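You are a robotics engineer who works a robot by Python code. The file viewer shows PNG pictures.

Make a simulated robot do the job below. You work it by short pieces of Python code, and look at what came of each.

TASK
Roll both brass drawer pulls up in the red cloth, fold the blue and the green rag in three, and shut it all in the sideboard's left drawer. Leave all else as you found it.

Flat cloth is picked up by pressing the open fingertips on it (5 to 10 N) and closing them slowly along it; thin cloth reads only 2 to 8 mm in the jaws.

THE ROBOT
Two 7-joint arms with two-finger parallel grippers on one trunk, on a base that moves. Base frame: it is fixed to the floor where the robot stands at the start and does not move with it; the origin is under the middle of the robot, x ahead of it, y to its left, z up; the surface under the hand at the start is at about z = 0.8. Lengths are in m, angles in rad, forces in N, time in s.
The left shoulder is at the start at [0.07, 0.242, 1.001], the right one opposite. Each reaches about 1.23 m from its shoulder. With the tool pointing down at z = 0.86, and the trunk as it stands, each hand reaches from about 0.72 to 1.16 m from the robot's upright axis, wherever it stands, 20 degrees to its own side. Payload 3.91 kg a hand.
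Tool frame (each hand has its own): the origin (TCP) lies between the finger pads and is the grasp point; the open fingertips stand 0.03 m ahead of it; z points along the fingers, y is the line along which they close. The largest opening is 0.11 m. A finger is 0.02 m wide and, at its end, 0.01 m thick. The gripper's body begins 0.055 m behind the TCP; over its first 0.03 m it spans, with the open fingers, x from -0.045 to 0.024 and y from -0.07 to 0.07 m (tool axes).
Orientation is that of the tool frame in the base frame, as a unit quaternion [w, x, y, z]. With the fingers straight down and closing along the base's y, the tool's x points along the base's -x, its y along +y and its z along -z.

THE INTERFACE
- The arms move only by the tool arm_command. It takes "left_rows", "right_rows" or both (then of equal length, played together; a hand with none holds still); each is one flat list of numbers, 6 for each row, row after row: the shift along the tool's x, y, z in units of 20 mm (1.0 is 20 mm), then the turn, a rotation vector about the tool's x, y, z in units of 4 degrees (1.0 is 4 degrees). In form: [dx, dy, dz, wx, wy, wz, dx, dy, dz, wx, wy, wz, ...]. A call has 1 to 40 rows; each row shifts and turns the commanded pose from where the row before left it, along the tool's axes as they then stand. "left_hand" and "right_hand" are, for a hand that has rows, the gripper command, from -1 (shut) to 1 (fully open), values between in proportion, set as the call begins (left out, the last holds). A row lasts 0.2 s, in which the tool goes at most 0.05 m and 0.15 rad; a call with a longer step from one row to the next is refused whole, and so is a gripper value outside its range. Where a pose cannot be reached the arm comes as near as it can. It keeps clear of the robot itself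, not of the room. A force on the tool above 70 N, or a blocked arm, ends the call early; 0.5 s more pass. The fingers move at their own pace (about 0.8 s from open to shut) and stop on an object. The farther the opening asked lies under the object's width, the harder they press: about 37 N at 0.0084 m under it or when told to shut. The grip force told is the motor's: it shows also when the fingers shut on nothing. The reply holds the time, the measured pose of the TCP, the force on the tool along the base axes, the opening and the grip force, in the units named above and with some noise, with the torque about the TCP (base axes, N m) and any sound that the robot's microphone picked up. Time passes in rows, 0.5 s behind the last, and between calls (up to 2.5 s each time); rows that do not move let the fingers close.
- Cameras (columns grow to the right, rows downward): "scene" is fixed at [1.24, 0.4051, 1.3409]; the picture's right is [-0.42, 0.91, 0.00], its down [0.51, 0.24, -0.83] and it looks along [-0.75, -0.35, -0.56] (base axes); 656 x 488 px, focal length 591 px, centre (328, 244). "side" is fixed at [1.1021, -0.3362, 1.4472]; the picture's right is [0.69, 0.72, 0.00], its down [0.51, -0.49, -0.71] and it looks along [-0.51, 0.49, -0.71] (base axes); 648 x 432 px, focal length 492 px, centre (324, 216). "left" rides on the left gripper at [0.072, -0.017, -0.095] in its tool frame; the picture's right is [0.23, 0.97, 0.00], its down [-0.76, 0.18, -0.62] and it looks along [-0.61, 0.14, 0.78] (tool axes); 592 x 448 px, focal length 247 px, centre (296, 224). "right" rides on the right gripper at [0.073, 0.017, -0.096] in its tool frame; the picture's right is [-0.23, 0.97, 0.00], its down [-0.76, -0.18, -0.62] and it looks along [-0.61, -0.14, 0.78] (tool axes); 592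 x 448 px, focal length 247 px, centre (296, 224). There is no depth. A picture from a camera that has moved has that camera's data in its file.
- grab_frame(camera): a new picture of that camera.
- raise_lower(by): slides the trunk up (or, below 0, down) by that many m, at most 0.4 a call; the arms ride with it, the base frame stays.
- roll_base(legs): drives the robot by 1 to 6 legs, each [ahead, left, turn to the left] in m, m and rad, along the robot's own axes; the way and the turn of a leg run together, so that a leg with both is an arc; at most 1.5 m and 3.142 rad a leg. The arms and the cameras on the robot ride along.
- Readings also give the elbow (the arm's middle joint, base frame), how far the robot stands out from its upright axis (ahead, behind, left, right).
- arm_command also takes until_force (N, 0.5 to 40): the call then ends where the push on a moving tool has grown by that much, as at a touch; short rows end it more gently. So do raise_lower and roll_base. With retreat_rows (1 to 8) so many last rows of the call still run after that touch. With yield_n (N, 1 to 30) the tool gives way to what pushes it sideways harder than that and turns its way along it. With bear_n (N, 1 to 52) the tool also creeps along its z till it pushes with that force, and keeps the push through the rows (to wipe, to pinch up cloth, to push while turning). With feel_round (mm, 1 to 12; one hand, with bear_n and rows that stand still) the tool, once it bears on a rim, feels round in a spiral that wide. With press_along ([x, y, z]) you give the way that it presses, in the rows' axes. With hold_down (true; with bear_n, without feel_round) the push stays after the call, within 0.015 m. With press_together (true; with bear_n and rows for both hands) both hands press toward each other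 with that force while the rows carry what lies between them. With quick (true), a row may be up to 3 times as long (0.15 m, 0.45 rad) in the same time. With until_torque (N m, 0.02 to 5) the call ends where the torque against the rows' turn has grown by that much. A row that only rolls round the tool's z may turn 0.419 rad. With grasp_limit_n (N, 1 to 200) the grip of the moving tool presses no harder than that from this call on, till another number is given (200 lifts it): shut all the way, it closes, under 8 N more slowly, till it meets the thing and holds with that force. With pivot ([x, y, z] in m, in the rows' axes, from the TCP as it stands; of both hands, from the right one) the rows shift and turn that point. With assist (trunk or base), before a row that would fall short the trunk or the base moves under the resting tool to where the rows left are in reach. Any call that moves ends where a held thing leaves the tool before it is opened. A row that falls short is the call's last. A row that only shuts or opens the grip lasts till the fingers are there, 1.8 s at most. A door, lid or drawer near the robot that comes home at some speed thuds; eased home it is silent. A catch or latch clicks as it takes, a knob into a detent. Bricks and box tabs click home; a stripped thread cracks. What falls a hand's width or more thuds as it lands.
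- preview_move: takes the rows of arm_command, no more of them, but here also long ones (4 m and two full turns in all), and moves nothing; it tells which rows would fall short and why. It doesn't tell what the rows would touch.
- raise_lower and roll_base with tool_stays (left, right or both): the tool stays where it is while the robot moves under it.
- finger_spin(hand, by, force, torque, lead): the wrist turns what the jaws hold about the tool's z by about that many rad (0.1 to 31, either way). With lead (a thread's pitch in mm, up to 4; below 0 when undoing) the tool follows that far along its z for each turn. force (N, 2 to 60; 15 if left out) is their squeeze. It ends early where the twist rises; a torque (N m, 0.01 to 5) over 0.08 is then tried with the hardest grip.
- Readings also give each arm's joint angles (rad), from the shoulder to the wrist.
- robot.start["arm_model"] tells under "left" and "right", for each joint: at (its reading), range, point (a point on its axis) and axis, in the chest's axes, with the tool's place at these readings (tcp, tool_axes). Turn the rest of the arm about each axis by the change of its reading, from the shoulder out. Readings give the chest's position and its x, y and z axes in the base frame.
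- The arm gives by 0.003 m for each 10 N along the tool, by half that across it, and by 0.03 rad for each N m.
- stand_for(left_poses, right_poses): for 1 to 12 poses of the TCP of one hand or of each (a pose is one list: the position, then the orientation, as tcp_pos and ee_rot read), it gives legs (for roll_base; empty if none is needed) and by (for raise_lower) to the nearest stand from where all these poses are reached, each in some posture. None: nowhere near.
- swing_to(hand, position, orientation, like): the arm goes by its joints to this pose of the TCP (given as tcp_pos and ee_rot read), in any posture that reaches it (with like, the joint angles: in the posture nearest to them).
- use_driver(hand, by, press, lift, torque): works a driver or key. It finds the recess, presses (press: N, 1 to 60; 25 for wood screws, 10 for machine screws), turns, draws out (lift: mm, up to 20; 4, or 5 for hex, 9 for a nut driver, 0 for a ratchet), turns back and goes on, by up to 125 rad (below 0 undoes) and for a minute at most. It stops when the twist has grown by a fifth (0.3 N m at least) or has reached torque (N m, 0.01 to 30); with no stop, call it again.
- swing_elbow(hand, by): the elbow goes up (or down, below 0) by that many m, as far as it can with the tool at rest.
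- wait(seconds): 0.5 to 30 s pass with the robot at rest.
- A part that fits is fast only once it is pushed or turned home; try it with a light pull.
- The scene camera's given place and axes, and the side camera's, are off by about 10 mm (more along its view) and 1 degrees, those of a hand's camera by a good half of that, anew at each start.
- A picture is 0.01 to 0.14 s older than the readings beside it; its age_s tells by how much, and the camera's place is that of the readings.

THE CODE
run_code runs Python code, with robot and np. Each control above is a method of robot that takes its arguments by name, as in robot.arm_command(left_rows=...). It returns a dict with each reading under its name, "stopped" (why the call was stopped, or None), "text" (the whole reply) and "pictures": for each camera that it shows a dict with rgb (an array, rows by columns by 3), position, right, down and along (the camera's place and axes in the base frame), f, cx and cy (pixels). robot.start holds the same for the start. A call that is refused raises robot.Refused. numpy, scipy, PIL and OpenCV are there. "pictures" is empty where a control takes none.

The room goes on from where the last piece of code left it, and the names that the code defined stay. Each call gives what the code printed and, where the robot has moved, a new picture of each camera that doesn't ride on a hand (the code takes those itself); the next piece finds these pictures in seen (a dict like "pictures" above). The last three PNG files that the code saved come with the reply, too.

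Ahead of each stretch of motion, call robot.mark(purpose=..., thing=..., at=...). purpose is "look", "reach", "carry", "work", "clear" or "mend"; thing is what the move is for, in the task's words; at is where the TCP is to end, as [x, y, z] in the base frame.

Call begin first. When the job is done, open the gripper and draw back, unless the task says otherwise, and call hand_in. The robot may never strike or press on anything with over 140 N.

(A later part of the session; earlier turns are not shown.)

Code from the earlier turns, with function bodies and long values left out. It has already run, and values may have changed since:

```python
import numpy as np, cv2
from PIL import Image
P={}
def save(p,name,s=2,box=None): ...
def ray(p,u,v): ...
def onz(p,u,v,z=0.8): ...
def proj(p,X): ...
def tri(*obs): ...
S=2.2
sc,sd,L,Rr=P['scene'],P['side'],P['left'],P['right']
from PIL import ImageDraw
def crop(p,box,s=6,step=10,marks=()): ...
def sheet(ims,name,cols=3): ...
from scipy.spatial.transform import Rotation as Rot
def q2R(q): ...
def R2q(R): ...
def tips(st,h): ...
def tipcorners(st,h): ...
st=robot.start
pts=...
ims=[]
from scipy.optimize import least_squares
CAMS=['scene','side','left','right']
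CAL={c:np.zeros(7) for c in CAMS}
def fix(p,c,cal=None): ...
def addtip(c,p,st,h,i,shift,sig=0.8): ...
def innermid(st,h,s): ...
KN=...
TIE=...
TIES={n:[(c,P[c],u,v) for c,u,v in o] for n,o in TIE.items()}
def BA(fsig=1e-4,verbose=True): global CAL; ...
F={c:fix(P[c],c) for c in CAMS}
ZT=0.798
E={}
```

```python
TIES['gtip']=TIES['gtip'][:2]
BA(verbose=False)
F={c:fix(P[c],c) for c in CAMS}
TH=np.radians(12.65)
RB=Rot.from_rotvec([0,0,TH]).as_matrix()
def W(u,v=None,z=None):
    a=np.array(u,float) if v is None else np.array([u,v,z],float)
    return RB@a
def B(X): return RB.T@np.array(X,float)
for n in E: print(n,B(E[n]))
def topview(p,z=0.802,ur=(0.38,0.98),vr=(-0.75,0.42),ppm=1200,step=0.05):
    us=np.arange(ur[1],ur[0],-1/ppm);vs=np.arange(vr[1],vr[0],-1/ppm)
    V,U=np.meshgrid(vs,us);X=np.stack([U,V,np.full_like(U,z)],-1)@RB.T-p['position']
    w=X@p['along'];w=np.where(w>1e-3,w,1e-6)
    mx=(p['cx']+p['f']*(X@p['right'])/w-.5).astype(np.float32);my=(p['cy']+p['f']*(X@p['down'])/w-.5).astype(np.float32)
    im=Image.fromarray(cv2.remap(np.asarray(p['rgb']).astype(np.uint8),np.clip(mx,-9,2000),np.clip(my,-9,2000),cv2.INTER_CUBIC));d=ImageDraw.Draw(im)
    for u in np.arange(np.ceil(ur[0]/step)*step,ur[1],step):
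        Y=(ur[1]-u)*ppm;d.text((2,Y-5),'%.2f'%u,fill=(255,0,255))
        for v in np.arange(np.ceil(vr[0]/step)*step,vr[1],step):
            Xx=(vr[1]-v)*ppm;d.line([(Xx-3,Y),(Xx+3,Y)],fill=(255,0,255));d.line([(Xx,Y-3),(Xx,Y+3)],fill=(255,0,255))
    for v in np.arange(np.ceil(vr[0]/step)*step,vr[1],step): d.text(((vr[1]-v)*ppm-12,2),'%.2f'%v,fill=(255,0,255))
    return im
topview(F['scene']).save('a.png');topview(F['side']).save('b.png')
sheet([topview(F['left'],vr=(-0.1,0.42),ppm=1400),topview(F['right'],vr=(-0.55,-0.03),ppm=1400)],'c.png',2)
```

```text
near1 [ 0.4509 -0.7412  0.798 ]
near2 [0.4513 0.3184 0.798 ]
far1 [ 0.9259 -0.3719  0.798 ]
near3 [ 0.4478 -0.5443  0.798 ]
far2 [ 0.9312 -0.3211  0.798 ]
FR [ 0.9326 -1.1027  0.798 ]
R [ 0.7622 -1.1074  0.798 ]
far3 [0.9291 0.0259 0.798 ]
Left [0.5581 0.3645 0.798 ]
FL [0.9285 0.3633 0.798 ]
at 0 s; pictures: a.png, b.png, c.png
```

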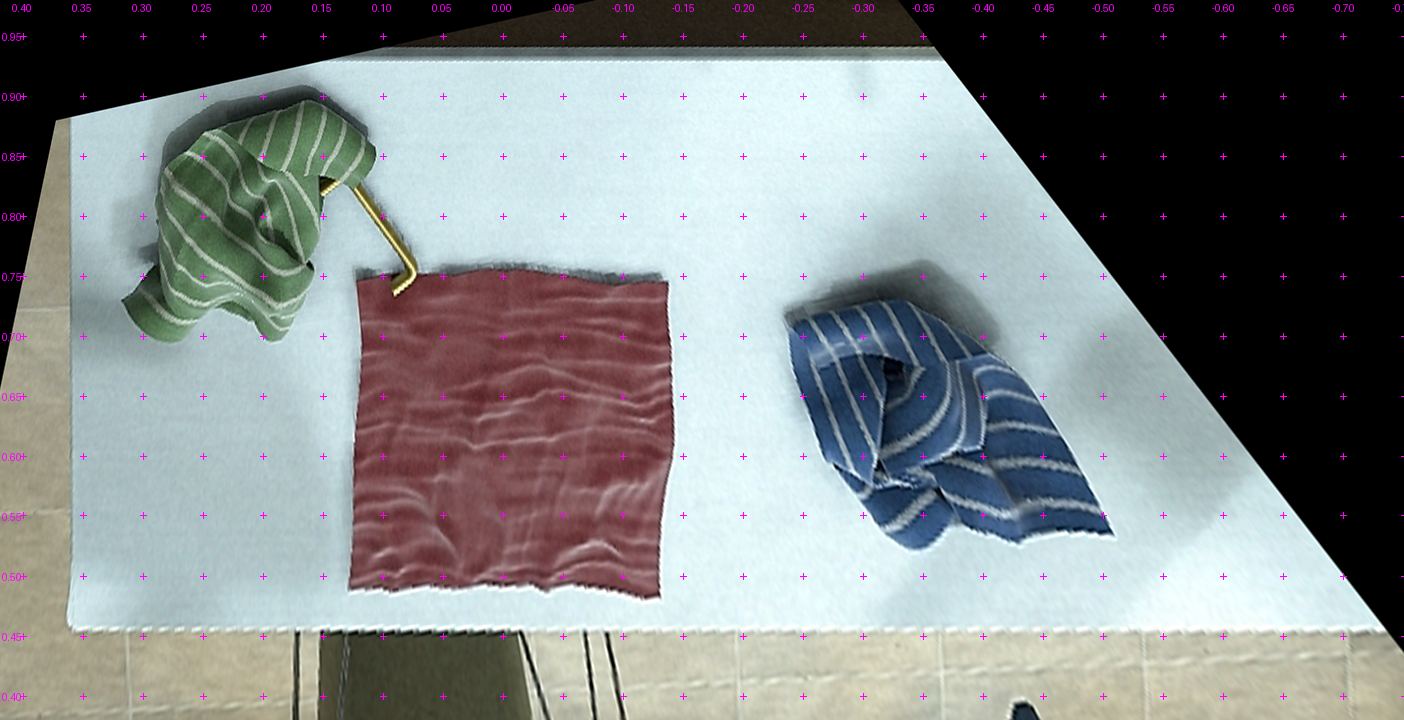

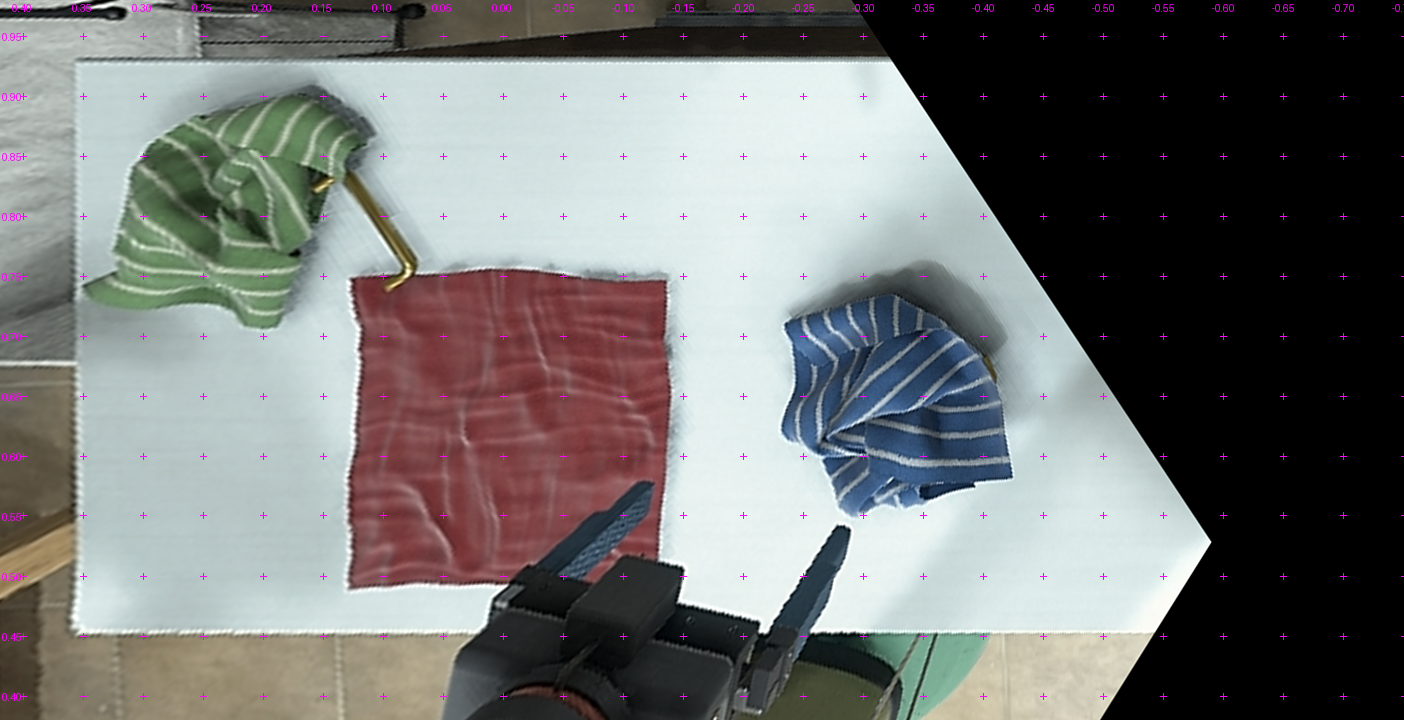

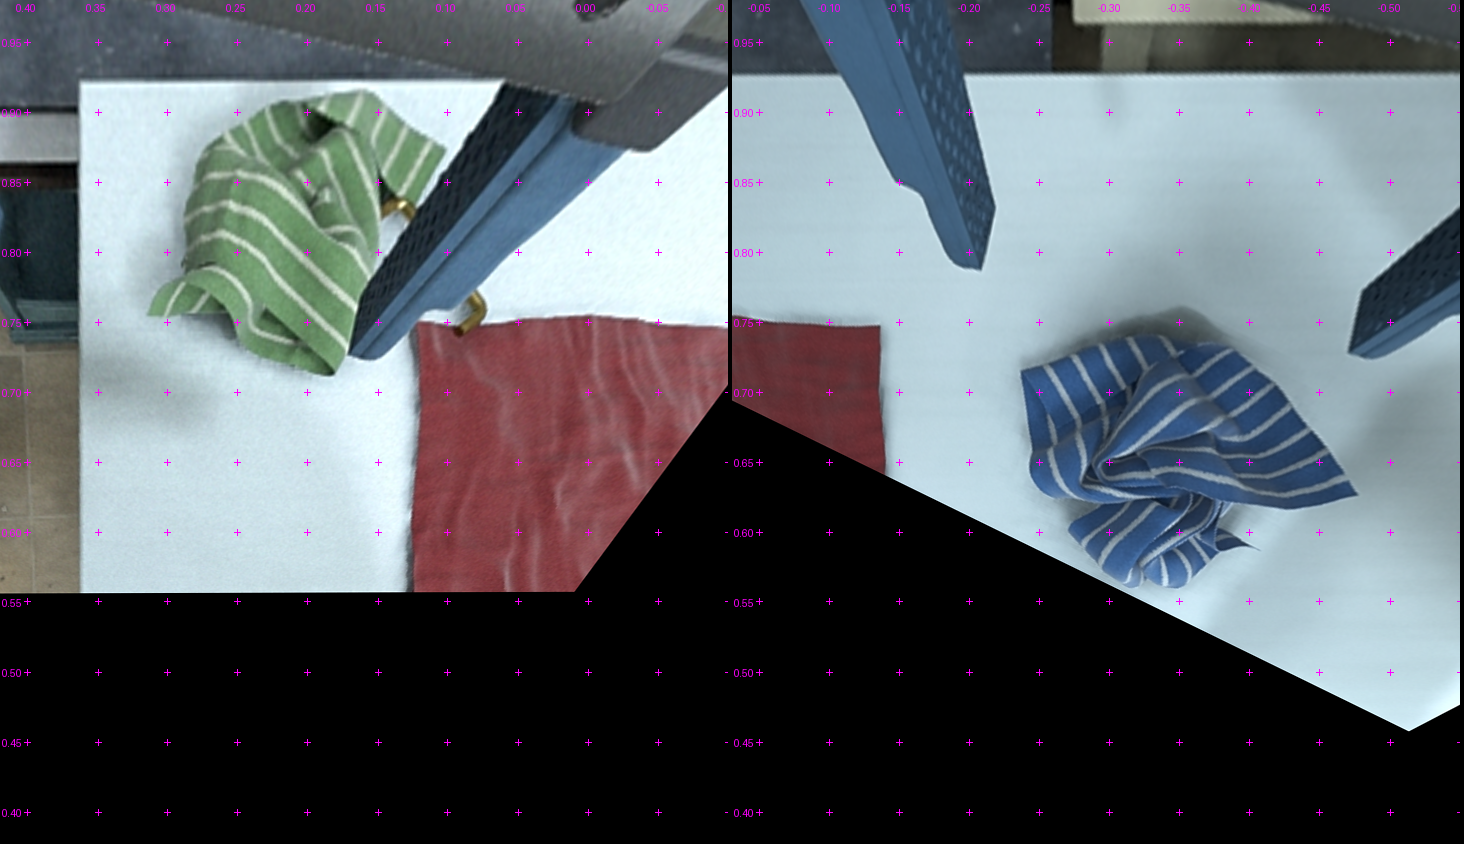

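```python
AM=robot.start['arm_model']
def fk(h,q,full=False):
    m=AM[h];R=np.eye(3);t=np.zeros(3);pts=[];axs=[]
    for i in range(7):
        a=np.array(m['axis'][i]);a=a/np.linalg.norm(a);p=np.array(m['point'][i])
        pts.append(R@p+t);axs.append(R@a)
        Ri=Rot.from_rotvec(a*(q[i]-m['at'][i])).as_matrix()
        t=R@(p-Ri@p)+t;R=R@Ri
    T=np.array(m['tool_axes']).T
    if full: return R@np.array(m['tcp'])+t,R@T,np.array(pts),np.array(axs)
    return R@np.array(m['tcp'])+t,R@T
def ik(h,p,R,q0,it=80):
    q=np.array(q0,float);lo,hi=np.array(AM[h]['range']).T;lo=lo+.06;hi=hi-.06
    for k in range(it):
        x,Rx,pts,axs=fk(h,q,True)
        e=np.r_[p-x,0.3*Rot.from_matrix(R@Rx.T).as_rotvec()]
        if np.linalg.norm(e)<5e-4: break
        J=np.vstack([np.cross(axs,x-pts).T,0.3*axs.T])
        for _ in range(3):
            dq=J.T@np.linalg.solve(J@J.T+1e-4*np.eye(6),e)
            bad=((q<=lo+1e-6)&(dq<0))|((q>=hi-1e-6)&(dq>0))
            if not bad.any(): break
            J=J.copy();J[:,bad]=0
        q=np.clip(q+dq*min(1,0.3/np.abs(dq).max()),lo,hi)
    return q,np.linalg.norm(e)
R0=np.diag([-1.,1,-1])
def ori(yaw=0,pitch=0,roll=0):
    # sideboard axes; yaw about z, then pitch>0: fingers point ahead (+u); roll>0: fingers point left (+v)
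    return Rot.from_rotvec([np.radians(roll),0,0]).as_matrix()@Rot.from_rotvec([0,-np.radians(pitch),0]).as_matrix()@Rot.from_rotvec([0,0,np.radians(yaw)]).as_matrix()@R0
print(ori(0,30)[:,2],ori(0,0,30)[:,2],ori(-90)[:,0])
for n,c,u,v in [('tableleg','scene',213,145),('wbleg','side',373,112),('wbleg2','side',412,73),('wb3','side',185,38),('white','scene',55,142),('white2','scene',0,172),('wall','scene',150,98),('wall2','scene',570,122),('basefront','side',85,300)]:
    print(n,B(onz(F[c],u,v,0.0)),B(onz(F[c],u,v,0.15)))
for tz in [1.0,1.15,1.3,1.45]:
  print('trunk',tz)
  for pit in [-55,-30,0,30,55,90]:
    s=''
    for x in np.arange(0.4,1.16,0.05):
        q,e=ik('left',np.array([x,0.11,0.83-tz]),ori(-90,pit),AM['left']['at'])
        s+='#' if e<2e-3 else '.'
    print('  pitch',pit,s)
```

```text
[ 0.5    0.    -0.866] [ 0.     0.5   -0.866] [-0.  1.  0.]
tableleg [-1.4818 -1.1767  0.    ] [-1.1723 -1.0317  0.15  ]
wbleg [0.0292 1.4073 0.    ] [0.1297 1.202  0.15  ]
wbleg2 [0.0195 1.8865 0.    ] [0.1211 1.6314 0.15  ]
wb3 [-1.3653  1.4583  0.    ] [-1.12    1.2477  0.15  ]
white [-1.34   -2.0659  0.    ] [-1.0461 -1.8224  0.15  ]
white2 [-0.9504 -2.1198  0.    ] [-0.6997 -1.8703  0.15  ]
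wall [-2.0974 -1.8703  0.    ] [-1.7196 -1.6484  0.15  ]
wall2 [-2.2145  0.7698  0.    ] [-1.8237  0.6991  0.15  ]
basefront [-0.2321 -0.1854  0.    ] [-0.1044 -0.2254  0.15  ]
trunk 1.0
  pitch -55 #########.......
  pitch -30 #############...
  pitch 0 ..############..
  pitch 30 ....############
  pitch 55 .....###########
  pitch 90 .....###########
trunk 1.15
  pitch -55 ##########......
  pitch -30 ############....
  pitch 0 .#############..
  pitch 30 ...#############
  pitch 55 ....############
  pitch 90 ..##############
trunk 1.3
  pitch -55 ##########......
  pitch -30 ############....
  pitch 0 ##############..
  pitch 30 .##############.
  pitch 55 ################
  pitch 90 ################
trunk 1.45
  pitch -55 #########.......
  pitch -30 ##########......
  pitch 0 #############...
  pitch 30 ##############..
  pitch 55 ###############.
  pitch 90 ##############..
at 0 s; pictures: none, as the robot has not moved
```

```python
def avg(c,n=6):
    ps=[robot.grab_frame(camera=c)['pictures'][c] for _ in range(n)]
    p=dict(ps[-1]);p['rgb']=np.mean([x['rgb'].astype(float) for x in ps],0).round().astype(np.uint8)
    for k in ('position','right','down','along'): p[k]=np.mean([x[k] for x in ps],0)
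    q=fix(p,c);q['raw']=p;q['cam']=c;return q
F={c:avg(c) for c in CAMS}
def gam(im,g=0.7):
    return Image.fromarray((255*(np.asarray(im)/255.)**g).astype(np.uint8))
gam(crop(F['right'],(155,0,380,195),5.5,20)).save('a.png')
sheet([gam(crop(F['scene'],(65,210,200,320),5.5,20)),gam(crop(F['side'],(125,268,290,390),4.8,20)),gam(crop(F['scene'],(380,335,590,475),3.6,20)),gam(crop(F['side'],(390,120,505,225),5.5,20))],'b.png',2)
gam(crop(F['left'],(175,145,320,270),8,20)).save('c.png')
```

```text
at 0 s; pictures: a.png, b.png, c.png
```

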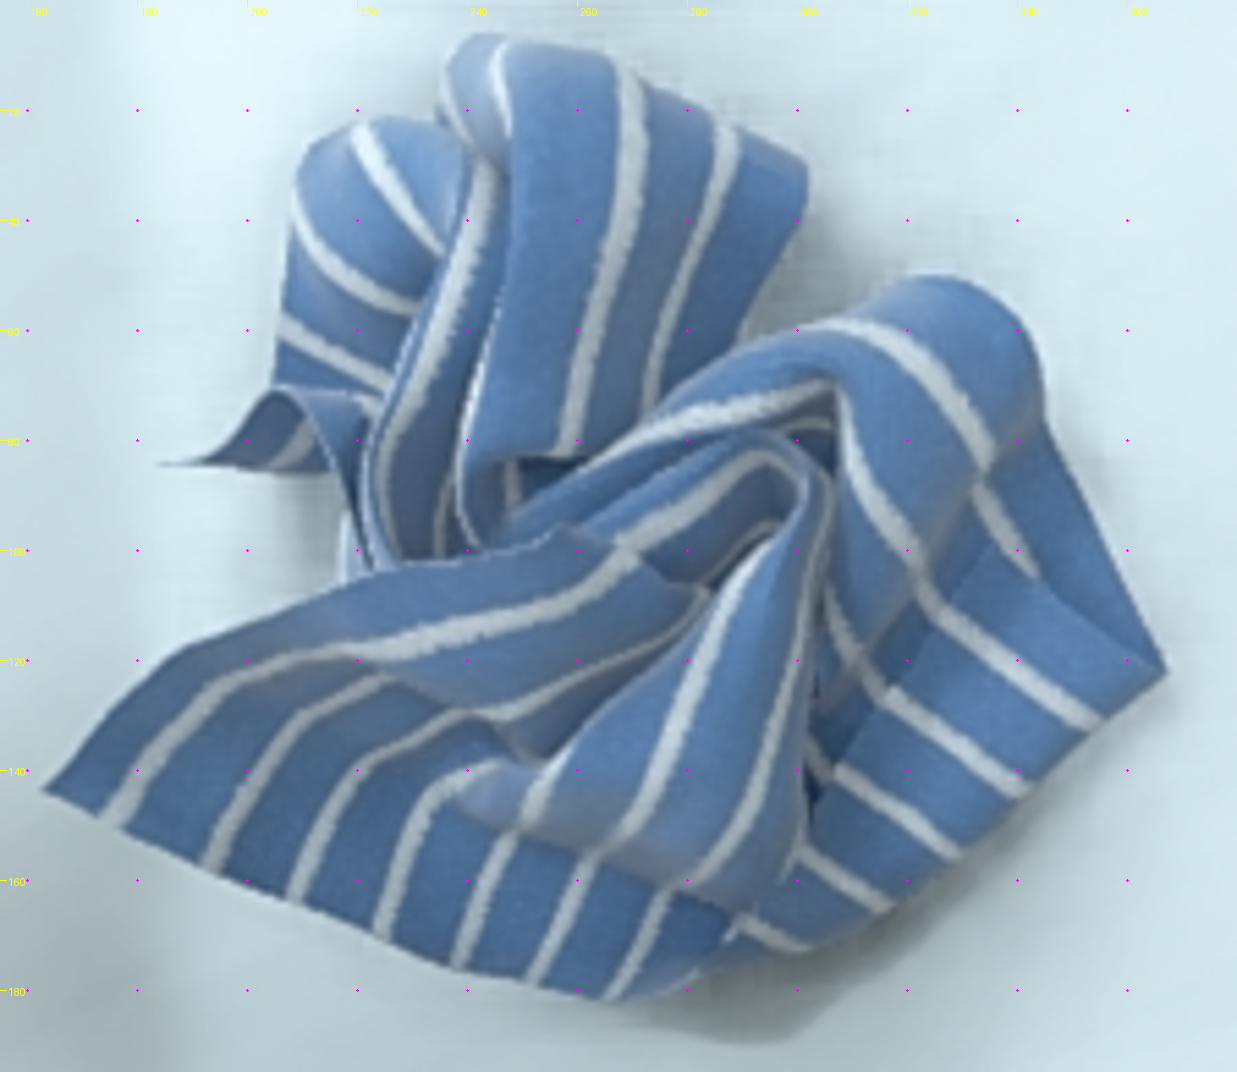

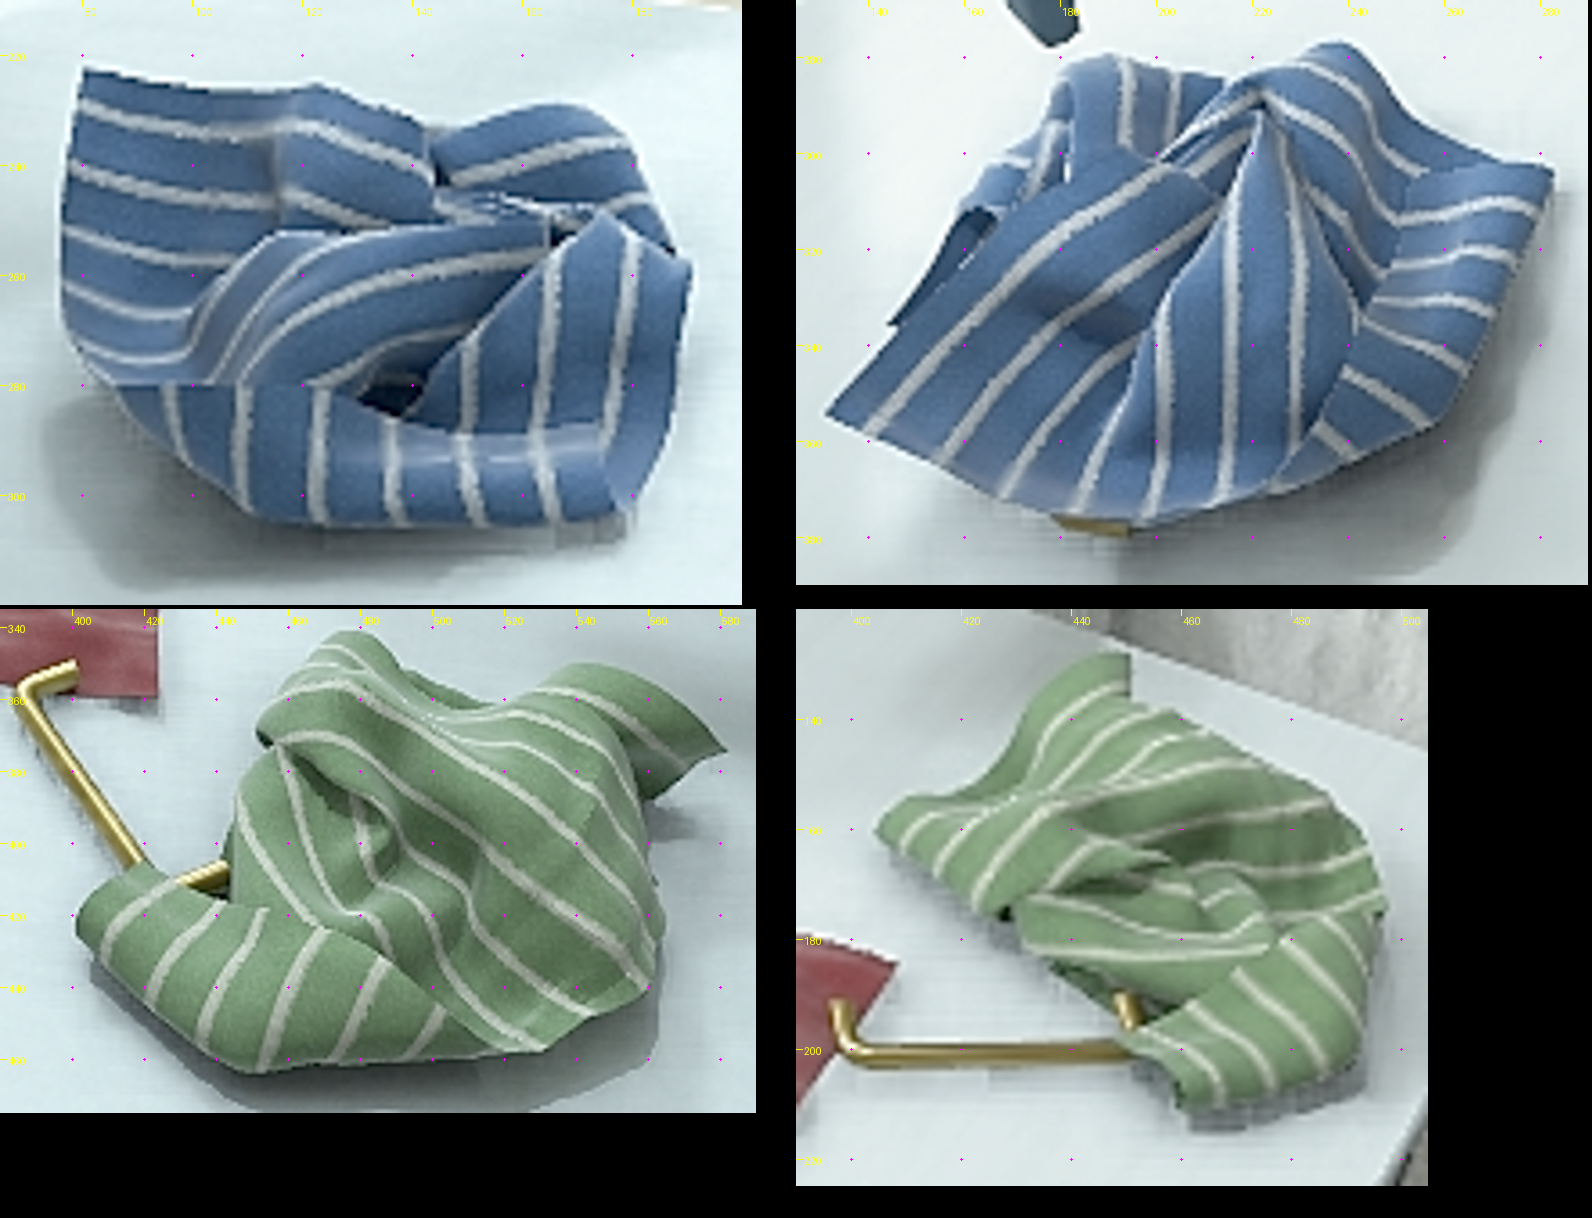

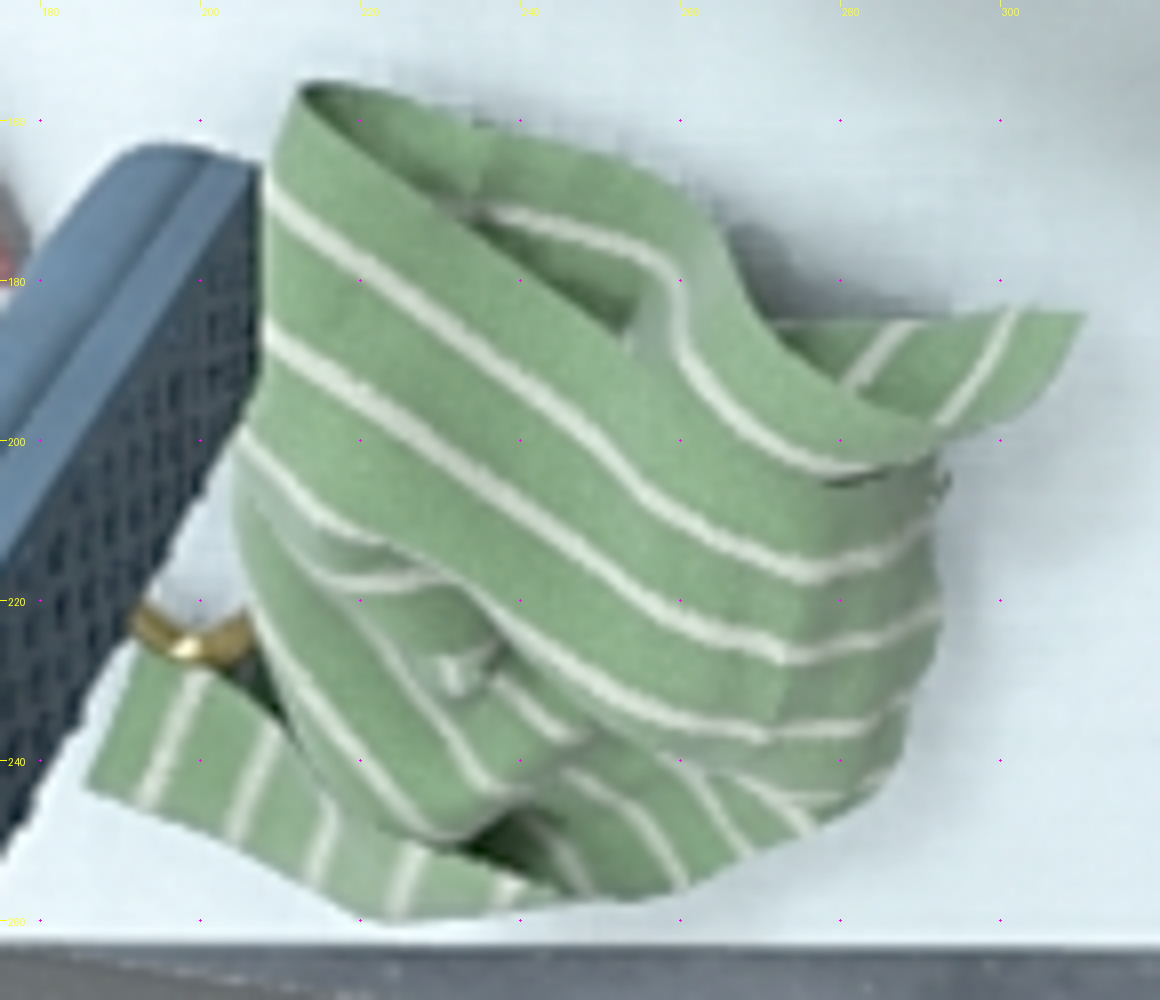

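```python
def T(*obs):
    X,e=tri(*[(F[c],u,v) for c,u,v in obs]);return B(X),e
a=lambda x,y:('right',155+x/5.5,y/5.5)
b1=lambda x,y:('scene',65+x/5.5,210+y/5.5)
b2=lambda x,y:('side',125+(x-796)/4.8,268+y/4.8)
b3=lambda x,y:('scene',380+x/3.6,335+(y-609)/3.6)
b4=lambda x,y:('side',390+(x-796)/5.5,120+(y-609)/5.5)
cc=lambda x,y:('left',175+x/8,145+y/8)
print('A',T(a(40,790),b1(82,67),b2(824,414)))
for i,o in enumerate([(a(108,822),b1(78,105),b2(868,434)),(a(208,870),b1(70,168),b2(940,465)),(a(293,903),b1(62,230),b2(1003,497)),(a(381,938),b1(60,290),b2(1078,517)),(a(457,968),b1(68,345),b2(1152,523)),(a(533,984),b2(1226,506)),(a(611,998),b2(1282,490))]): print('s',i+1,T(*o))
print('inner1',T(a(350,652),b2(1030,273)), T(a(628,548),b2(1148,170)))
print('B',T(a(1168,670),b1(622,513),b2(1555,170)))
for i,o in enumerate([(a(1097,725),b1(548,520),b2(1541,208)),(a(1025,792),b1(473,524),b2(1516,262)),(a(958,857),b1(394,525),b2(1497,307)),(a(889,910),b1(318,524),b2(1468,370)),(a(805,948),b1(243,516),b2(1428,424))]): print('sB',i+1,T(*o))
print('Bin',T(a(1030,575),b1(545,450)),T(a(925,600),b1(468,450)),T(a(985,470),b1(627,237)))
print('G1',T(b3(727,750),cc(1086,311)))
print('g1',T(b3(690,768),cc(1013,311)),T(b3(650,800),cc(908,320)))
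print('G2?',T(b3(76,925),cc(85,787),b4(1180,1095)))
print('g2s',T(b3(104,958),cc(145,810),b4(1218,1102)),T(b3(152,1000),cc(233,843),b4(1274,1092)),T(b3(203,1050),cc(316,888),b4(1326,1070)),T(b3(263,1072),cc(398,918)))
print('g2 inner',T(b3(150,868),b4(1128,1038)))
print('pull1', T(('scene',386,358),('side',400,200.5)), T(('scene',420,407),('side',449,200)),T(('scene',442,407),('side',449.5,191)))
print('pull2',B(onz(F['side'],*b2(1055,520)[1:],0.803)),B(onz(F['side'],*b2(1130,530)[1:],0.803)))
```

```text
A (array([ 0.6212, -0.4374,  0.8634]), [0.0002, 0.0003, 0.0003])
s 1 (array([ 0.632 , -0.4336,  0.8577]), [0.0001, 0.0002, 0.0002])
s 2 (array([ 0.6498, -0.4274,  0.8488]), [0.0006, 0.0003, 0.0003])
s 3 (array([ 0.6656, -0.4222,  0.8388]), [0.0003, 0.0003, 0.0003])
s 4 (array([ 0.6829, -0.4136,  0.8316]), [0.0006, 0.0005, 0.0006])
s 5 (array([ 0.6985, -0.4032,  0.8264]), [0.002, 0.0011, 0.0016])
s 6 (array([ 0.7106, -0.3889,  0.8274]), [0.0029, 0.0029])
s 7 (array([ 0.7211, -0.3757,  0.827 ]), [0.0016, 0.0016])
inner1 (array([ 0.6285, -0.3732,  0.8539]), [0.0015, 0.0015]) (array([ 0.6332, -0.3238,  0.8507]), [0.0032, 0.0032])
B (array([ 0.7128, -0.2358,  0.8066]), [0.0007, 0.0004, 0.0004])
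sB 1 (array([ 0.7184, -0.2524,  0.8072]), [0.0017, 0.0017, 0.0025])
sB 2 (array([ 0.7245, -0.2718,  0.8074]), [0.0013, 0.0013, 0.0019])
sB 3 (array([ 0.7312, -0.2902,  0.8103]), [0.0021, 0.0021, 0.003])
sB 4 (array([ 0.736 , -0.3104,  0.8098]), [0.0014, 0.0012, 0.0015])
sB 5 (array([ 0.7368, -0.3317,  0.8097]), [0.0023, 0.0014, 0.0022])
Bin (array([ 0.6865, -0.2628,  0.8037]), [0.0072, 0.0072]) (array([ 0.6838, -0.2861,  0.7975]), [0.009, 0.009]) (array([ 0.6504, -0.2586,  0.8492]), [0.0024, 0.0024])
G1 (array([0.7458, 0.3142, 0.8174]), [0.0002, 0.0002])
g1 (array([0.7499, 0.3025, 0.8106]), [0.0005, 0.0005]) (array([0.7579, 0.2871, 0.8012]), [0.0041, 0.0041])
G2? (array([0.862 , 0.1083, 0.8137]), [0.0013, 0.0005, 0.0014])
g2s (array([0.8718, 0.1175, 0.8103]), [0.0003, 0.0004, 0.0005]) (array([0.8841, 0.1336, 0.8091]), [0.001, 0.0007, 0.0014]) (array([0.8969, 0.1503, 0.8102]), [0.0011, 0.0011, 0.0014]) (array([0.9033, 0.1674, 0.8121]), [0.0004, 0.0004])
g2 inner (array([0.8343, 0.128 , 0.8117]), [0.0004, 0.0004])
pull1 (array([0.7563, 0.0754, 0.8044]), [0.0001, 0.0001]) (array([0.8329, 0.1258, 0.8084]), [0.0012, 0.0012]) (array([0.8239, 0.1514, 0.806 ]), [0.0001, 0.0001])
pull2 [ 0.6634 -0.4099  0.803 ] [ 0.6834 -0.4002  0.803 ]
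at 0 s; pictures: none, as the robot has not moved
```

```python
from scipy.interpolate import PchipInterpolator
from scipy.spatial.transform import Slerp
LAST=dict(robot.start)
def upd(r):
    global LAST
    LAST={**LAST,**{k:v for k,v in r.items() if k!='pictures'}};return r
def pose(h):  # sideboard axes
    return B(LAST[h+'_tcp_pos']),RB.T@q2R(LAST[h+'_ee_rot'])
def zy(z,y):
    z=np.array(z,float);z/=np.linalg.norm(z);y=np.array(y,float);y-=z*(y@z);y/=np.linalg.norm(y)
    return np.array([np.cross(y,z),y,z]).T
def dense(wps,vmax,wmax):
    ps=np.array([w[0] for w in wps],float);Rs=Rot.from_matrix([w[1] for w in wps])
    d=[max(np.linalg.norm(ps[i+1]-ps[i])/vmax,(Rs[i].inv()*Rs[i+1]).magnitude()/wmax,1e-3) for i in range(len(ps)-1)]
    t=np.r_[0,np.cumsum(d)]
    return t,ps,Rs
def sample(wps,n=None,vmax=0.03,wmax=0.11,smooth=True,ease=True):
    t,ps,Rs=dense(wps,vmax,wmax)
    if n is None: n=max(1,int(np.ceil(t[-1]*(1.12 if ease else 1))))
    s=np.linspace(0,1,n+1)
    if ease and n>3:
        w=np.ones(n);w[0]=.55;w[-1]=.45;w[-2]=.85;s=np.r_[0,np.cumsum(w)]/w.sum()
    tt=np.clip(s*t[-1],0,t[-1])
    pp=PchipInterpolator(t,ps)(tt) if smooth and len(ps)>2 else np.array([np.interp(tt,t,ps[:,k]) for k in range(3)]).T
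    return list(zip(pp,Slerp(t,Rs)(tt).as_matrix()))
def torows(sm):
    r=[]
    for (p0,Ra),(p1,Rb) in zip(sm[:-1],sm[1:]):
        r+=list(Ra.T@(p1-p0)/0.02)+list(np.degrees(Rot.from_matrix(Ra.T@Rb).as_rotvec())/4)
    return [float(x) for x in r]
def plan(left=None,right=None,start=None,n=None,**k):
    w={h:[(start or {}).get(h) or pose(h)]+[(np.array(p,float),R) for p,R in x] for h,x in(('left',left),('right',right)) if x is not None}
    n=n or max(len(sample(x,**k))-1 for x in w.values())
    while True:
        rows={h+'_rows':torows(sample(x,n,**k)) for h,x in w.items()}
        A=np.vstack([np.reshape(r,(-1,6)) for r in rows.values()])
        if np.linalg.norm(A[:,:3],axis=1).max()<2.45 and np.linalg.norm(A[:,3:],axis=1).max()<2.12: return rows
        n+=1
def gw(w): return float(np.clip(w/0.055-1,-1,1))
def show(r=None):
    r=r or LAST
    if r.get('stopped'): print('STOPPED',r['stopped'])
    for h in('left','right'):
        p,R=pose(h);print(h,'p',p,'z',R[:,2].round(2),'y',R[:,1].round(2),'F',B(LAST[h+'_force']).round(1),'w',LAST[h+'_gripper_width'],'g',LAST[h+'_grip_force'],'q',np.round(LAST[h+'_joint angles'],2),'elb',B(LAST[h+'_elbow']).round(2))
    known=('time','left_','right_','trunk','robot x','stands','chest')
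    for l in r['text'].split('\n'):
        if l and not l.startswith(known): print('  >',l)
def go(left=None,right=None,lw=None,rw=None,still=0,opt={},quiet=False,**k):
    rows=plan(left,right,**k)
    for h in rows: rows[h]+=[0.]*6*still
    n=len(next(iter(rows.values())))//6
    for i in range(0,n,40):
        a={h:v[6*i:6*(i+40)] for h,v in rows.items()}
        if lw is not None: a['left_hand']=gw(lw)
        if rw is not None: a['right_hand']=gw(rw)
        r=upd(robot.arm_command(**a,**opt))
        if r['stopped']: break
    if not quiet: print('rows',n);show(r)
    return r
def prev(left=None,right=None,**k):
    rows=plan(left,right,**k);n=len(next(iter(rows.values())))//6
    if n>40: k=dict(k,n=40,vmax=.04,wmax=.14);rows={h+'_rows':torows(sample([pose(h)]+[(np.array(p,float),R) for p,R in x],**k)) for h,x in(('left',left),('right',right)) if x is not None}
    r=robot.preview_move(**rows);print(n,'rows:',r['text'] if isinstance(r,dict) and 'text' in r else r)
def mark(purpose,thing,at): robot.mark(purpose=purpose,thing=thing,at=[float(x) for x in W(at)])
RA=zy([.35,.7,-.62],[.51,.07,.8])
keys={'right':[((.63,-.44,.87),RA),((.6,-.65,1.2),ori(-90,0,30)),((.5,-.46,.83),ori(-90)),((.76,-.46,.83),ori(-90)),((.7,-.46,.85),ori(-90,-55)),((.55,-.46,.85),ori(-90,55)),((.86,.11,.83),ori(-90)),((.5,-.1,.83),ori(-90)),((.7,-.1,.85),ori(-90,-55)),((.55,-.1,.85),ori(-90,55))],
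'left':[((.66,-.38,.83),ori(-45)),((.8,.1,.83),ori(-55)),((.75,.3,.83),ori(-90)),((.5,-.24,.83),ori(-90)),((.76,-.24,.83),ori(-90)),((.7,-.24,.85),ori(-90,-55)),((.55,-.24,.85),ori(-90,55)),((.5,.1,.83),ori(-90)),((.7,.1,.85),ori(-90,-55)),((.55,.1,.85),ori(-90,55))]}
for bu,tz in [(-.1,1.2),(-.15,1.15),(-.15,1.25),(-.2,1.15),(-.2,1.0)]:
    print(bu,tz)
    for h in keys:
        o=[]
        for p,R in keys[h]:
            q,e=ik(h,np.array(p)-[bu,-.12,tz],R,AM[h]['at']);lo,hi=np.array(AM[h]['range']).T
            m=np.minimum(q-lo,hi-q)
            o.append('%s%.2f(j%d)'%('' if e<2e-3 else 'X',m.min(),m.argmin()+1))
        print('  ',h,o)
print(robot.stand_for(left_poses=[list(W(p))+R2q(RB@R) for p,R in keys['left']],right_poses=[list(W(p))+R2q(RB@R) for p,R in keys['right']]))
```

```text
-0.1 1.2
   right ['0.63(j4)', '0.41(j6)', '0.40(j4)', '0.73(j6)', '0.06(j6)', 'X0.06(j5)', '0.13(j2)', '0.52(j4)', '0.09(j6)', '0.07(j5)']
   left ['0.33(j2)', '0.42(j3)', '0.38(j3)', '0.46(j3)', '0.51(j2)', '0.07(j6)', '0.23(j3)', '0.29(j3)', '0.08(j6)', '0.15(j3)']
-0.15 1.15
   right ['0.71(j4)', '0.34(j6)', '0.48(j4)', '0.67(j6)', 'X0.06(j3)', 'X0.06(j5)', 'X0.17(j2)', '0.59(j4)', '0.06(j6)', '0.07(j5)']
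   left ['0.31(j2)', '0.46(j3)', '0.44(j3)', '0.51(j3)', '0.47(j2)', 'X0.06(j5)', '0.27(j3)', '0.35(j3)', '0.06(j6)', '0.20(j3)']
-0.15 1.25
   right ['0.79(j4)', '0.47(j6)', '0.55(j4)', '0.76(j3)', '0.06(j6)', 'X0.06(j5)', 'X0.18(j2)', '0.66(j4)', '0.06(j6)', '0.08(j5)']
   left ['0.28(j2)', '0.44(j3)', '0.41(j3)', '0.43(j3)', '0.43(j2)', 'X0.06(j3)', '0.20(j3)', '0.29(j3)', '0.06(j6)', '0.16(j3)']
-0.2 1.15
   right ['0.83(j4)', '0.33(j6)', '0.59(j4)', '0.66(j6)', 'X0.06(j3)', '0.06(j5)', 'X0.19(j2)', '0.70(j6)', 'X0.06(j3)', '0.06(j5)']
   left ['0.27(j2)', '0.49(j3)', '0.47(j3)', '0.52(j3)', '0.40(j2)', 'X0.06(j5)', '0.27(j3)', '0.38(j3)', 'X0.06(j3)', '0.23(j3)']
-0.2 1.0
   right ['0.78(j4)', '0.15(j6)', '0.51(j6)', '0.50(j6)', 'X0.06(j3)', '0.32(j4)', 'X0.19(j2)', '0.60(j6)', 'X0.06(j3)', '0.30(j5)']
   left ['0.29(j2)', '0.53(j3)', '0.51(j3)', '0.63(j3)', '0.43(j2)', 'X0.06(j5)', '0.39(j3)', '0.49(j3)', 'X0.06(j3)', '0.30(j4)']
{'stopped': None, 'text': 'legs: [[0.15, -0.075, 0.0], [0.0, 0.0, 0.262]]\nby: 0.3', 'legs': [[0.15, -0.075, 0.0], [0.0, 0.0, 0.262]], 'by': 0.3, 'pictures': {}}
at 0 s; pictures: scene, side
```

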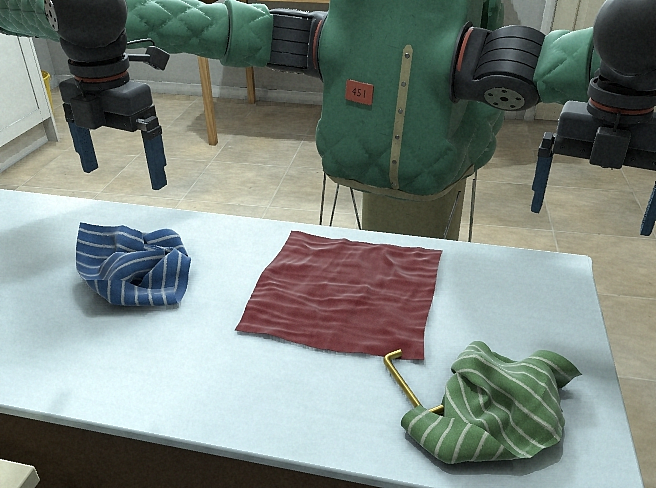

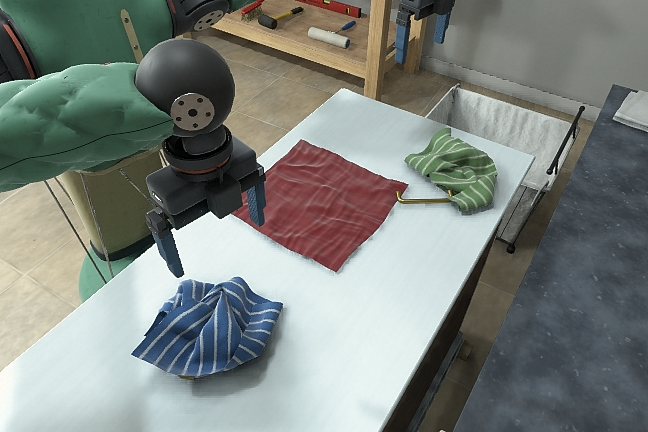

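```python
from scipy.optimize import minimize
def rodr(a,t):
    K=np.array([[0,-a[2],a[1]],[a[2],0,-a[0]],[-a[1],a[0],0]]);return np.eye(3)+np.sin(t)*K+(1-np.cos(t))*K@K
AMn={h:(np.array(AM[h]['axis'])/np.linalg.norm(AM[h]['axis'],axis=1)[:,None],np.array(AM[h]['point']),np.array(AM[h]['at']),np.array(AM[h]['tcp']),Rot.from_matrix(np.array(AM[h]['tool_axes']).T).as_matrix()) for h in AM}
def fk(h,q,full=False):
    ax,pt,at,tcp,Tt=AMn[h];R=np.eye(3);t=np.zeros(3);pts=[];axs=[]
    for i in range(7):
        pts.append(R@pt[i]+t);axs.append(R@ax[i]);Ri=rodr(ax[i],q[i]-at[i]);t=R@(pt[i]-Ri@pt[i])+t;R=R@Ri
    return (R@tcp+t,R@Tt,np.array(pts),np.array(axs)) if full else (R@tcp+t,R@Tt)
def ikm(h,p,R,q0,it=120):
    q=np.array(q0,float);lo,hi=np.array(AM[h]['range']).T
    for k in range(it):
        x,Rx,pts,axs=fk(h,q,True)
        e=np.r_[p-x,0.3*Rot.from_matrix(R@Rx.T).as_rotvec()]
        J=np.vstack([np.cross(axs,x-pts).T,0.3*axs.T]);Jp=J.T@np.linalg.inv(J@J.T+1e-5*np.eye(6))
        g=np.exp(-np.clip(q-lo,-.3,9)*4)-np.exp(-np.clip(hi-q,-.3,9)*4)
        dq=Jp@e+(np.eye(7)-Jp@J)@g*(0.3 if k<it-10 else 0)
        q=q+dq*min(1,0.2/max(np.abs(dq).max(),1e-9))
    m=np.minimum(q-lo,hi-q)
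    return q,np.linalg.norm(e),m.min(),m.argmin()+1
for bu,tz in [(0,1.2),(0,1.3),(-.05,1.25),(-.1,1.2),(-.1,1.3),(.08,1.3)]:
    print(bu,tz)
    for h in keys:
        o=[]
        for p,R in keys[h]:
            q,e,m,j=ikm(h,np.array(p)-[bu,-.12,tz],R,AM[h]['at'])
            o.append('%s%.2f(j%d)'%('' if e<2e-3 else 'X',m,j))
        print('  ',h,o)
```

```text
0 1.2
   right ['0.41(j4)', '0.38(j6)', '0.19(j4)', '0.68(j6)', '0.17(j6)', '-0.05(j5)', '0.36(j2)', '0.32(j4)', '0.30(j6)', '0.15(j5)']
   left ['0.44(j2)', '0.68(j6)', '0.68(j6)', '0.44(j4)', '0.65(j2)', '0.23(j6)', '0.26(j6)', '0.17(j4)', '0.20(j6)', '0.04(j4)']
0 1.3
   right ['0.52(j4)', '0.53(j6)', '0.29(j4)', '0.76(j6)', '0.22(j6)', '-0.03(j5)', '0.32(j2)', '0.41(j4)', '0.32(j6)', '0.04(j5)']
   left ['0.43(j2)', '0.74(j6)', '0.77(j6)', '0.53(j4)', '0.63(j2)', '0.25(j6)', '0.26(j6)', '0.27(j4)', '0.24(j6)', '0.18(j4)']
-0.05 1.25
   right ['0.56(j4)', '0.46(j6)', '0.33(j4)', '0.72(j6)', '0.15(j6)', '-0.08(j5)', '0.25(j2)', '0.46(j4)', '0.24(j6)', '0.07(j5)']
   left ['0.42(j2)', '0.70(j6)', '0.72(j6)', '0.57(j4)', '0.60(j2)', '0.17(j6)', '0.29(j6)', '0.32(j4)', '0.17(j6)', '0.19(j4)']
-0.1 1.2
   right ['0.63(j4)', '0.41(j6)', '0.40(j4)', '0.68(j6)', '0.07(j6)', '-0.05(j5)', '0.13(j2)', '0.52(j4)', '0.14(j6)', '0.12(j5)']
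   left ['0.40(j2)', '0.67(j6)', '0.68(j6)', '0.63(j4)', '0.56(j2)', '0.06(j6)', '0.37(j6)', '0.38(j4)', '0.09(j6)', '0.22(j4)']
-0.1 1.3
   right ['0.72(j4)', '0.53(j6)', '0.49(j4)', '0.76(j6)', '0.11(j6)', '-0.09(j5)', 'X0.08(j2)', '0.60(j4)', '0.14(j6)', '0.02(j5)']
   left ['0.38(j2)', '0.73(j6)', '0.76(j6)', '0.67(j6)', '0.53(j2)', '0.05(j6)', '0.42(j6)', '0.47(j4)', '0.12(j6)', '0.34(j4)']
0.08 1.3
   right ['0.37(j4)', '0.45(j4)', '0.15(j4)', '0.66(j4)', '0.28(j6)', '0.04(j5)', '0.41(j2)', '0.28(j4)', '0.41(j6)', '0.08(j5)']
   left ['0.45(j2)', '0.73(j6)', '0.68(j4)', '0.41(j4)', '0.67(j2)', '0.36(j6)', '0.12(j6)', '0.13(j4)', '0.32(j6)', '0.07(j4)']
at 0 s; pictures: none, as the robot has not moved
```

```python
flipR=np.diag([-1.,-1,1])
q2=np.array(AM['right']['at']);q2[4]+=np.pi;q2[5]*=-1;q2[6]+=np.pi
for name,q0,fl in [('same',AM['right']['at'],np.eye(3)),('flip',q2,flipR),('flip-in',q2,np.eye(3))]:
    print(name)
    for p,R in keys['right']+[((.55,-.46,.85),ori(-90,40)),((.62,-.46,.85),ori(-90,55))]:
        q,e,m,j=ikm('right',np.array(p)-[-0.02,-.12,1.28],R@fl,q0);print('  ',p,q.round(2),'%.3f %.2f j%d'%(e,m,j),(fk('right',q,True)[2][3]+[-0.02,-.12,1.28]).round(2))
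for p,R in keys['left']:
    q,e,m,j=ikm('left',np.array(p)-[-0.02,-.12,1.28],R,AM['left']['at']);print('  ',p,q.round(2),'%.3f %.2f j%d'%(e,m,j),(fk('left',q,True)[2][3]+[-0.02,-.12,1.28]).round(2))
```

```text
same
   (0.63, -0.44, 0.87) [ 0.89  1.27 -1.39  1.98 -1.29  0.45 -1.92] 0.000 0.53 j4 [ 0.2  -0.87  1.16]
   (0.6, -0.65, 1.2) [ 1.62  1.48 -1.47  1.86 -1.04  1.51 -1.16] 0.000 0.50 j6 [ 0.13 -0.9   1.29]
   (0.5, -0.46, 0.83) [ 1.1   1.21 -1.63  2.21 -2.01  1.28 -0.51] 0.000 0.31 j4 [ 0.24 -0.86  1.18]
   (0.76, -0.46, 0.83) [ 1.29  0.9  -1.68  1.62 -1.77  1.26 -0.8 ] 0.000 0.74 j6 [ 0.39 -0.76  1.18]
   (0.7, -0.46, 0.85) [ 1.51  0.65 -2.15  1.28 -0.93  1.81 -1.07] 0.000 0.19 j6 [ 0.49 -0.66  1.23]
   (0.55, -0.46, 0.85) [-0.26  0.06  0.19  2.32 -2.92  1.12 -1.68] 0.000 -0.06 j5 [-0.06 -0.4   0.75]
   (0.86, 0.11, 0.83) [ 1.3  -0.11 -1.68  0.84 -1.72  1.34 -0.6 ] 0.000 0.30 j2 [ 0.56 -0.27  1.14]
   (0.5, -0.1, 0.83) [ 1.32  0.48 -1.86  2.08 -1.97  1.34  0.11] 0.000 0.43 j4 [ 0.52 -0.58  1.15]
   (0.7, -0.1, 0.85) [ 1.42  0.21 -2.01  1.15 -0.76  1.72 -0.75] 0.000 0.29 j6 [ 0.57 -0.44  1.19]
   (0.55, -0.1, 0.85) [ 1.62  0.17 -2.39  2.19 -2.81  1.57  0.87] 0.000 0.05 j5 [ 0.58 -0.43  1.28]
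   (0.55, -0.46, 0.85) [ 0.34  1.21 -0.91  2.31 -2.84  1.11 -0.37] 0.000 0.03 j5 [ 0.14 -0.86  1.08]
   (0.62, -0.46, 0.85) [-0.14  0.21  0.08  2.2  -2.95  1.11 -1.51] 0.000 -0.09 j5 [ 0.01 -0.48  0.75]
flip
   (0.63, -0.44, 0.87) [ 0.89  1.27 -1.38  1.98  1.85 -0.46 -1.91] 0.000 0.53 j4 [ 0.2  -0.87  1.16]
   (0.6, -0.65, 1.2) [ 1.54  1.47 -1.38  1.86  2.1  -1.52 -1.15] 0.000 0.49 j6 [ 0.13 -0.9   1.28]
   (0.5, -0.46, 0.83) [ 1.08  1.21 -1.61  2.21  1.13 -1.29 -0.51] 0.000 0.31 j4 [ 0.24 -0.86  1.17]
   (0.76, -0.46, 0.83) [ 1.27  0.9  -1.65  1.62  1.36 -1.28 -0.81] 0.000 0.73 j6 [ 0.39 -0.76  1.17]
   (0.7, -0.46, 0.85) [ 1.49  0.65 -2.11  1.28  2.19 -1.83 -1.06] 0.000 0.18 j6 [ 0.49 -0.67  1.23]
   (0.55, -0.46, 0.85) [ 0.76  1.28 -1.5   2.32 -0.15 -1.04  0.05] 0.000 0.20 j4 [ 0.18 -0.87  1.14]
   (0.86, 0.11, 0.83) [ 1.28 -0.1  -1.64  0.83  1.38 -1.36 -0.6 ] 0.000 0.30 j2 [ 0.55 -0.27  1.13]
   (0.5, -0.1, 0.83) [ 1.29  0.49 -1.84  2.08  1.16 -1.36  0.1 ] 0.000 0.43 j4 [ 0.52 -0.59  1.14]
   (0.7, -0.1, 0.85) [ 1.37  0.23 -1.9   1.15  2.3  -1.77 -0.7 ] 0.000 0.24 j6 [ 0.56 -0.45  1.16]
   (0.55, -0.1, 0.85) [ 0.82  0.52 -1.57  2.19 -0.13 -1.66 -0.02] 0.000 0.33 j4 [ 0.4  -0.6   0.95]
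   (0.55, -0.46, 0.85) [ 0.88  1.27 -1.51  2.31  0.28 -1.06 -0.16] 0.000 0.20 j4 [ 0.19 -0.87  1.16]
   (0.62, -0.46, 0.85) [ 0.85  1.21 -1.5   2.2  -0.04 -0.99 -0.  ] 0.000 0.31 j4 [ 0.22 -0.86  1.13]
flip-in
   (0.63, -0.44, 0.87) [ 0.85  1.27 -1.34  1.98  1.84 -0.47  1.23] 0.000 0.53 j4 [ 0.2  -0.87  1.16]
   (0.6, -0.65, 1.2) [ 1.59  1.48 -1.44  1.86  2.1  -1.51  1.99] 0.000 0.49 j6 [ 0.13 -0.9   1.29]
   (0.5, -0.46, 0.83) [ 0.85  1.21 -1.35  2.21  1.1  -1.37  2.59] 0.000 0.31 j4 [ 0.22 -0.86  1.14]
   (0.76, -0.46, 0.83) [ 1.24  0.9  -1.6   1.62  1.35 -1.3   2.33] 0.000 0.67 j7 [ 0.39 -0.76  1.16]
   (0.7, -0.46, 0.85) [ 1.49  0.65 -2.12  1.28  2.2  -1.83  2.08] 0.000 0.18 j6 [ 0.49 -0.67  1.23]
   (0.55, -0.46, 0.85) [-0.29  0.6  -0.1   2.32  0.11 -1.02  2.12] 0.000 0.20 j4 [-0.05 -0.67  0.84]
   (0.86, 0.11, 0.83) [ 1.26 -0.1  -1.58  0.83  1.33 -1.39  2.53] 0.000 0.30 j2 [ 0.55 -0.27  1.12]
   (0.5, -0.1, 0.83) [ 0.63  0.43 -1.12  2.08  0.8  -1.9   2.89] 0.000 0.11 j7 [ 0.36 -0.56  0.88]
   (0.7, -0.1, 0.85) [ 1.39  0.22 -1.94  1.15  2.33 -1.75  2.42] 0.000 0.26 j6 [ 0.57 -0.45  1.17]
   (0.55, -0.1, 0.85) [ 0.    0.15 -0.73  2.19 -0.51 -1.36  2.26] 0.000 0.33 j4 [ 0.08 -0.42  0.74]
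   (0.55, -0.46, 0.85) [-0.14  0.79 -0.23  2.31  0.32 -1.28  2.24] 0.000 0.20 j4 [ 0.03 -0.74  0.89]
   (0.62, -0.46, 0.85) [-0.12  0.61 -0.17  2.2   0.14 -1.04  2.12] 0.000 0.31 j4 [ 0.03 -0.67  0.83]
   (0.66, -0.38, 0.83) [ 1.29  0.02 -1.74  1.42  1.33 -1.36  0.66] 0.000 0.43 j2 [0.56 0.1  1.13]
   (0.8, 0.1, 0.83) [ 1.31  0.7  -1.69  1.53  1.38 -1.28 -0.09] 0.000 0.72 j6 [0.46 0.44 1.17]
   (0.75, 0.3, 0.83) [ 1.25  1.   -1.63  1.61  1.38 -1.26 -0.93] 0.000 0.75 j6 [0.35 0.55 1.18]
   (0.5, -0.24, 0.83) [ 1.31  0.29 -1.84  1.97  1.2  -1.36  0.17] 0.000 0.55 j4 [0.55 0.24 1.14]
   (0.76, -0.24, 0.83) [ 1.32  0.22 -1.73  1.4   1.37 -1.32 -0.35] 0.000 0.62 j2 [0.56 0.2  1.15]
   (0.7, -0.24, 0.85) [ 1.33  0.07 -1.85  1.01  2.29 -1.79 -0.66] 0.000 0.22 j6 [0.57 0.12 1.14]
   (0.55, -0.24, 0.85) [ 1.02  0.31 -1.76  2.06  0.01 -1.75  0.19] 0.000 0.26 j6 [0.49 0.25 1.  ]
   (0.5, 0.1, 0.83) [ 1.17  1.   -1.72  2.22  1.1  -1.33 -0.27] 0.000 0.29 j4 [0.34 0.56 1.15]
   (0.7, 0.1, 0.85) [ 1.45  0.54 -2.04  1.29  2.24 -1.79 -0.92] 0.000 0.22 j6 [0.52 0.37 1.21]
   (0.55, 0.1, 0.85) [ 0.77  1.04 -1.51  2.33 -0.14 -1.29  0.01] 0.000 0.18 j4 [0.26 0.57 1.07]
at 0 s; pictures: none, as the robot has not moved
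```

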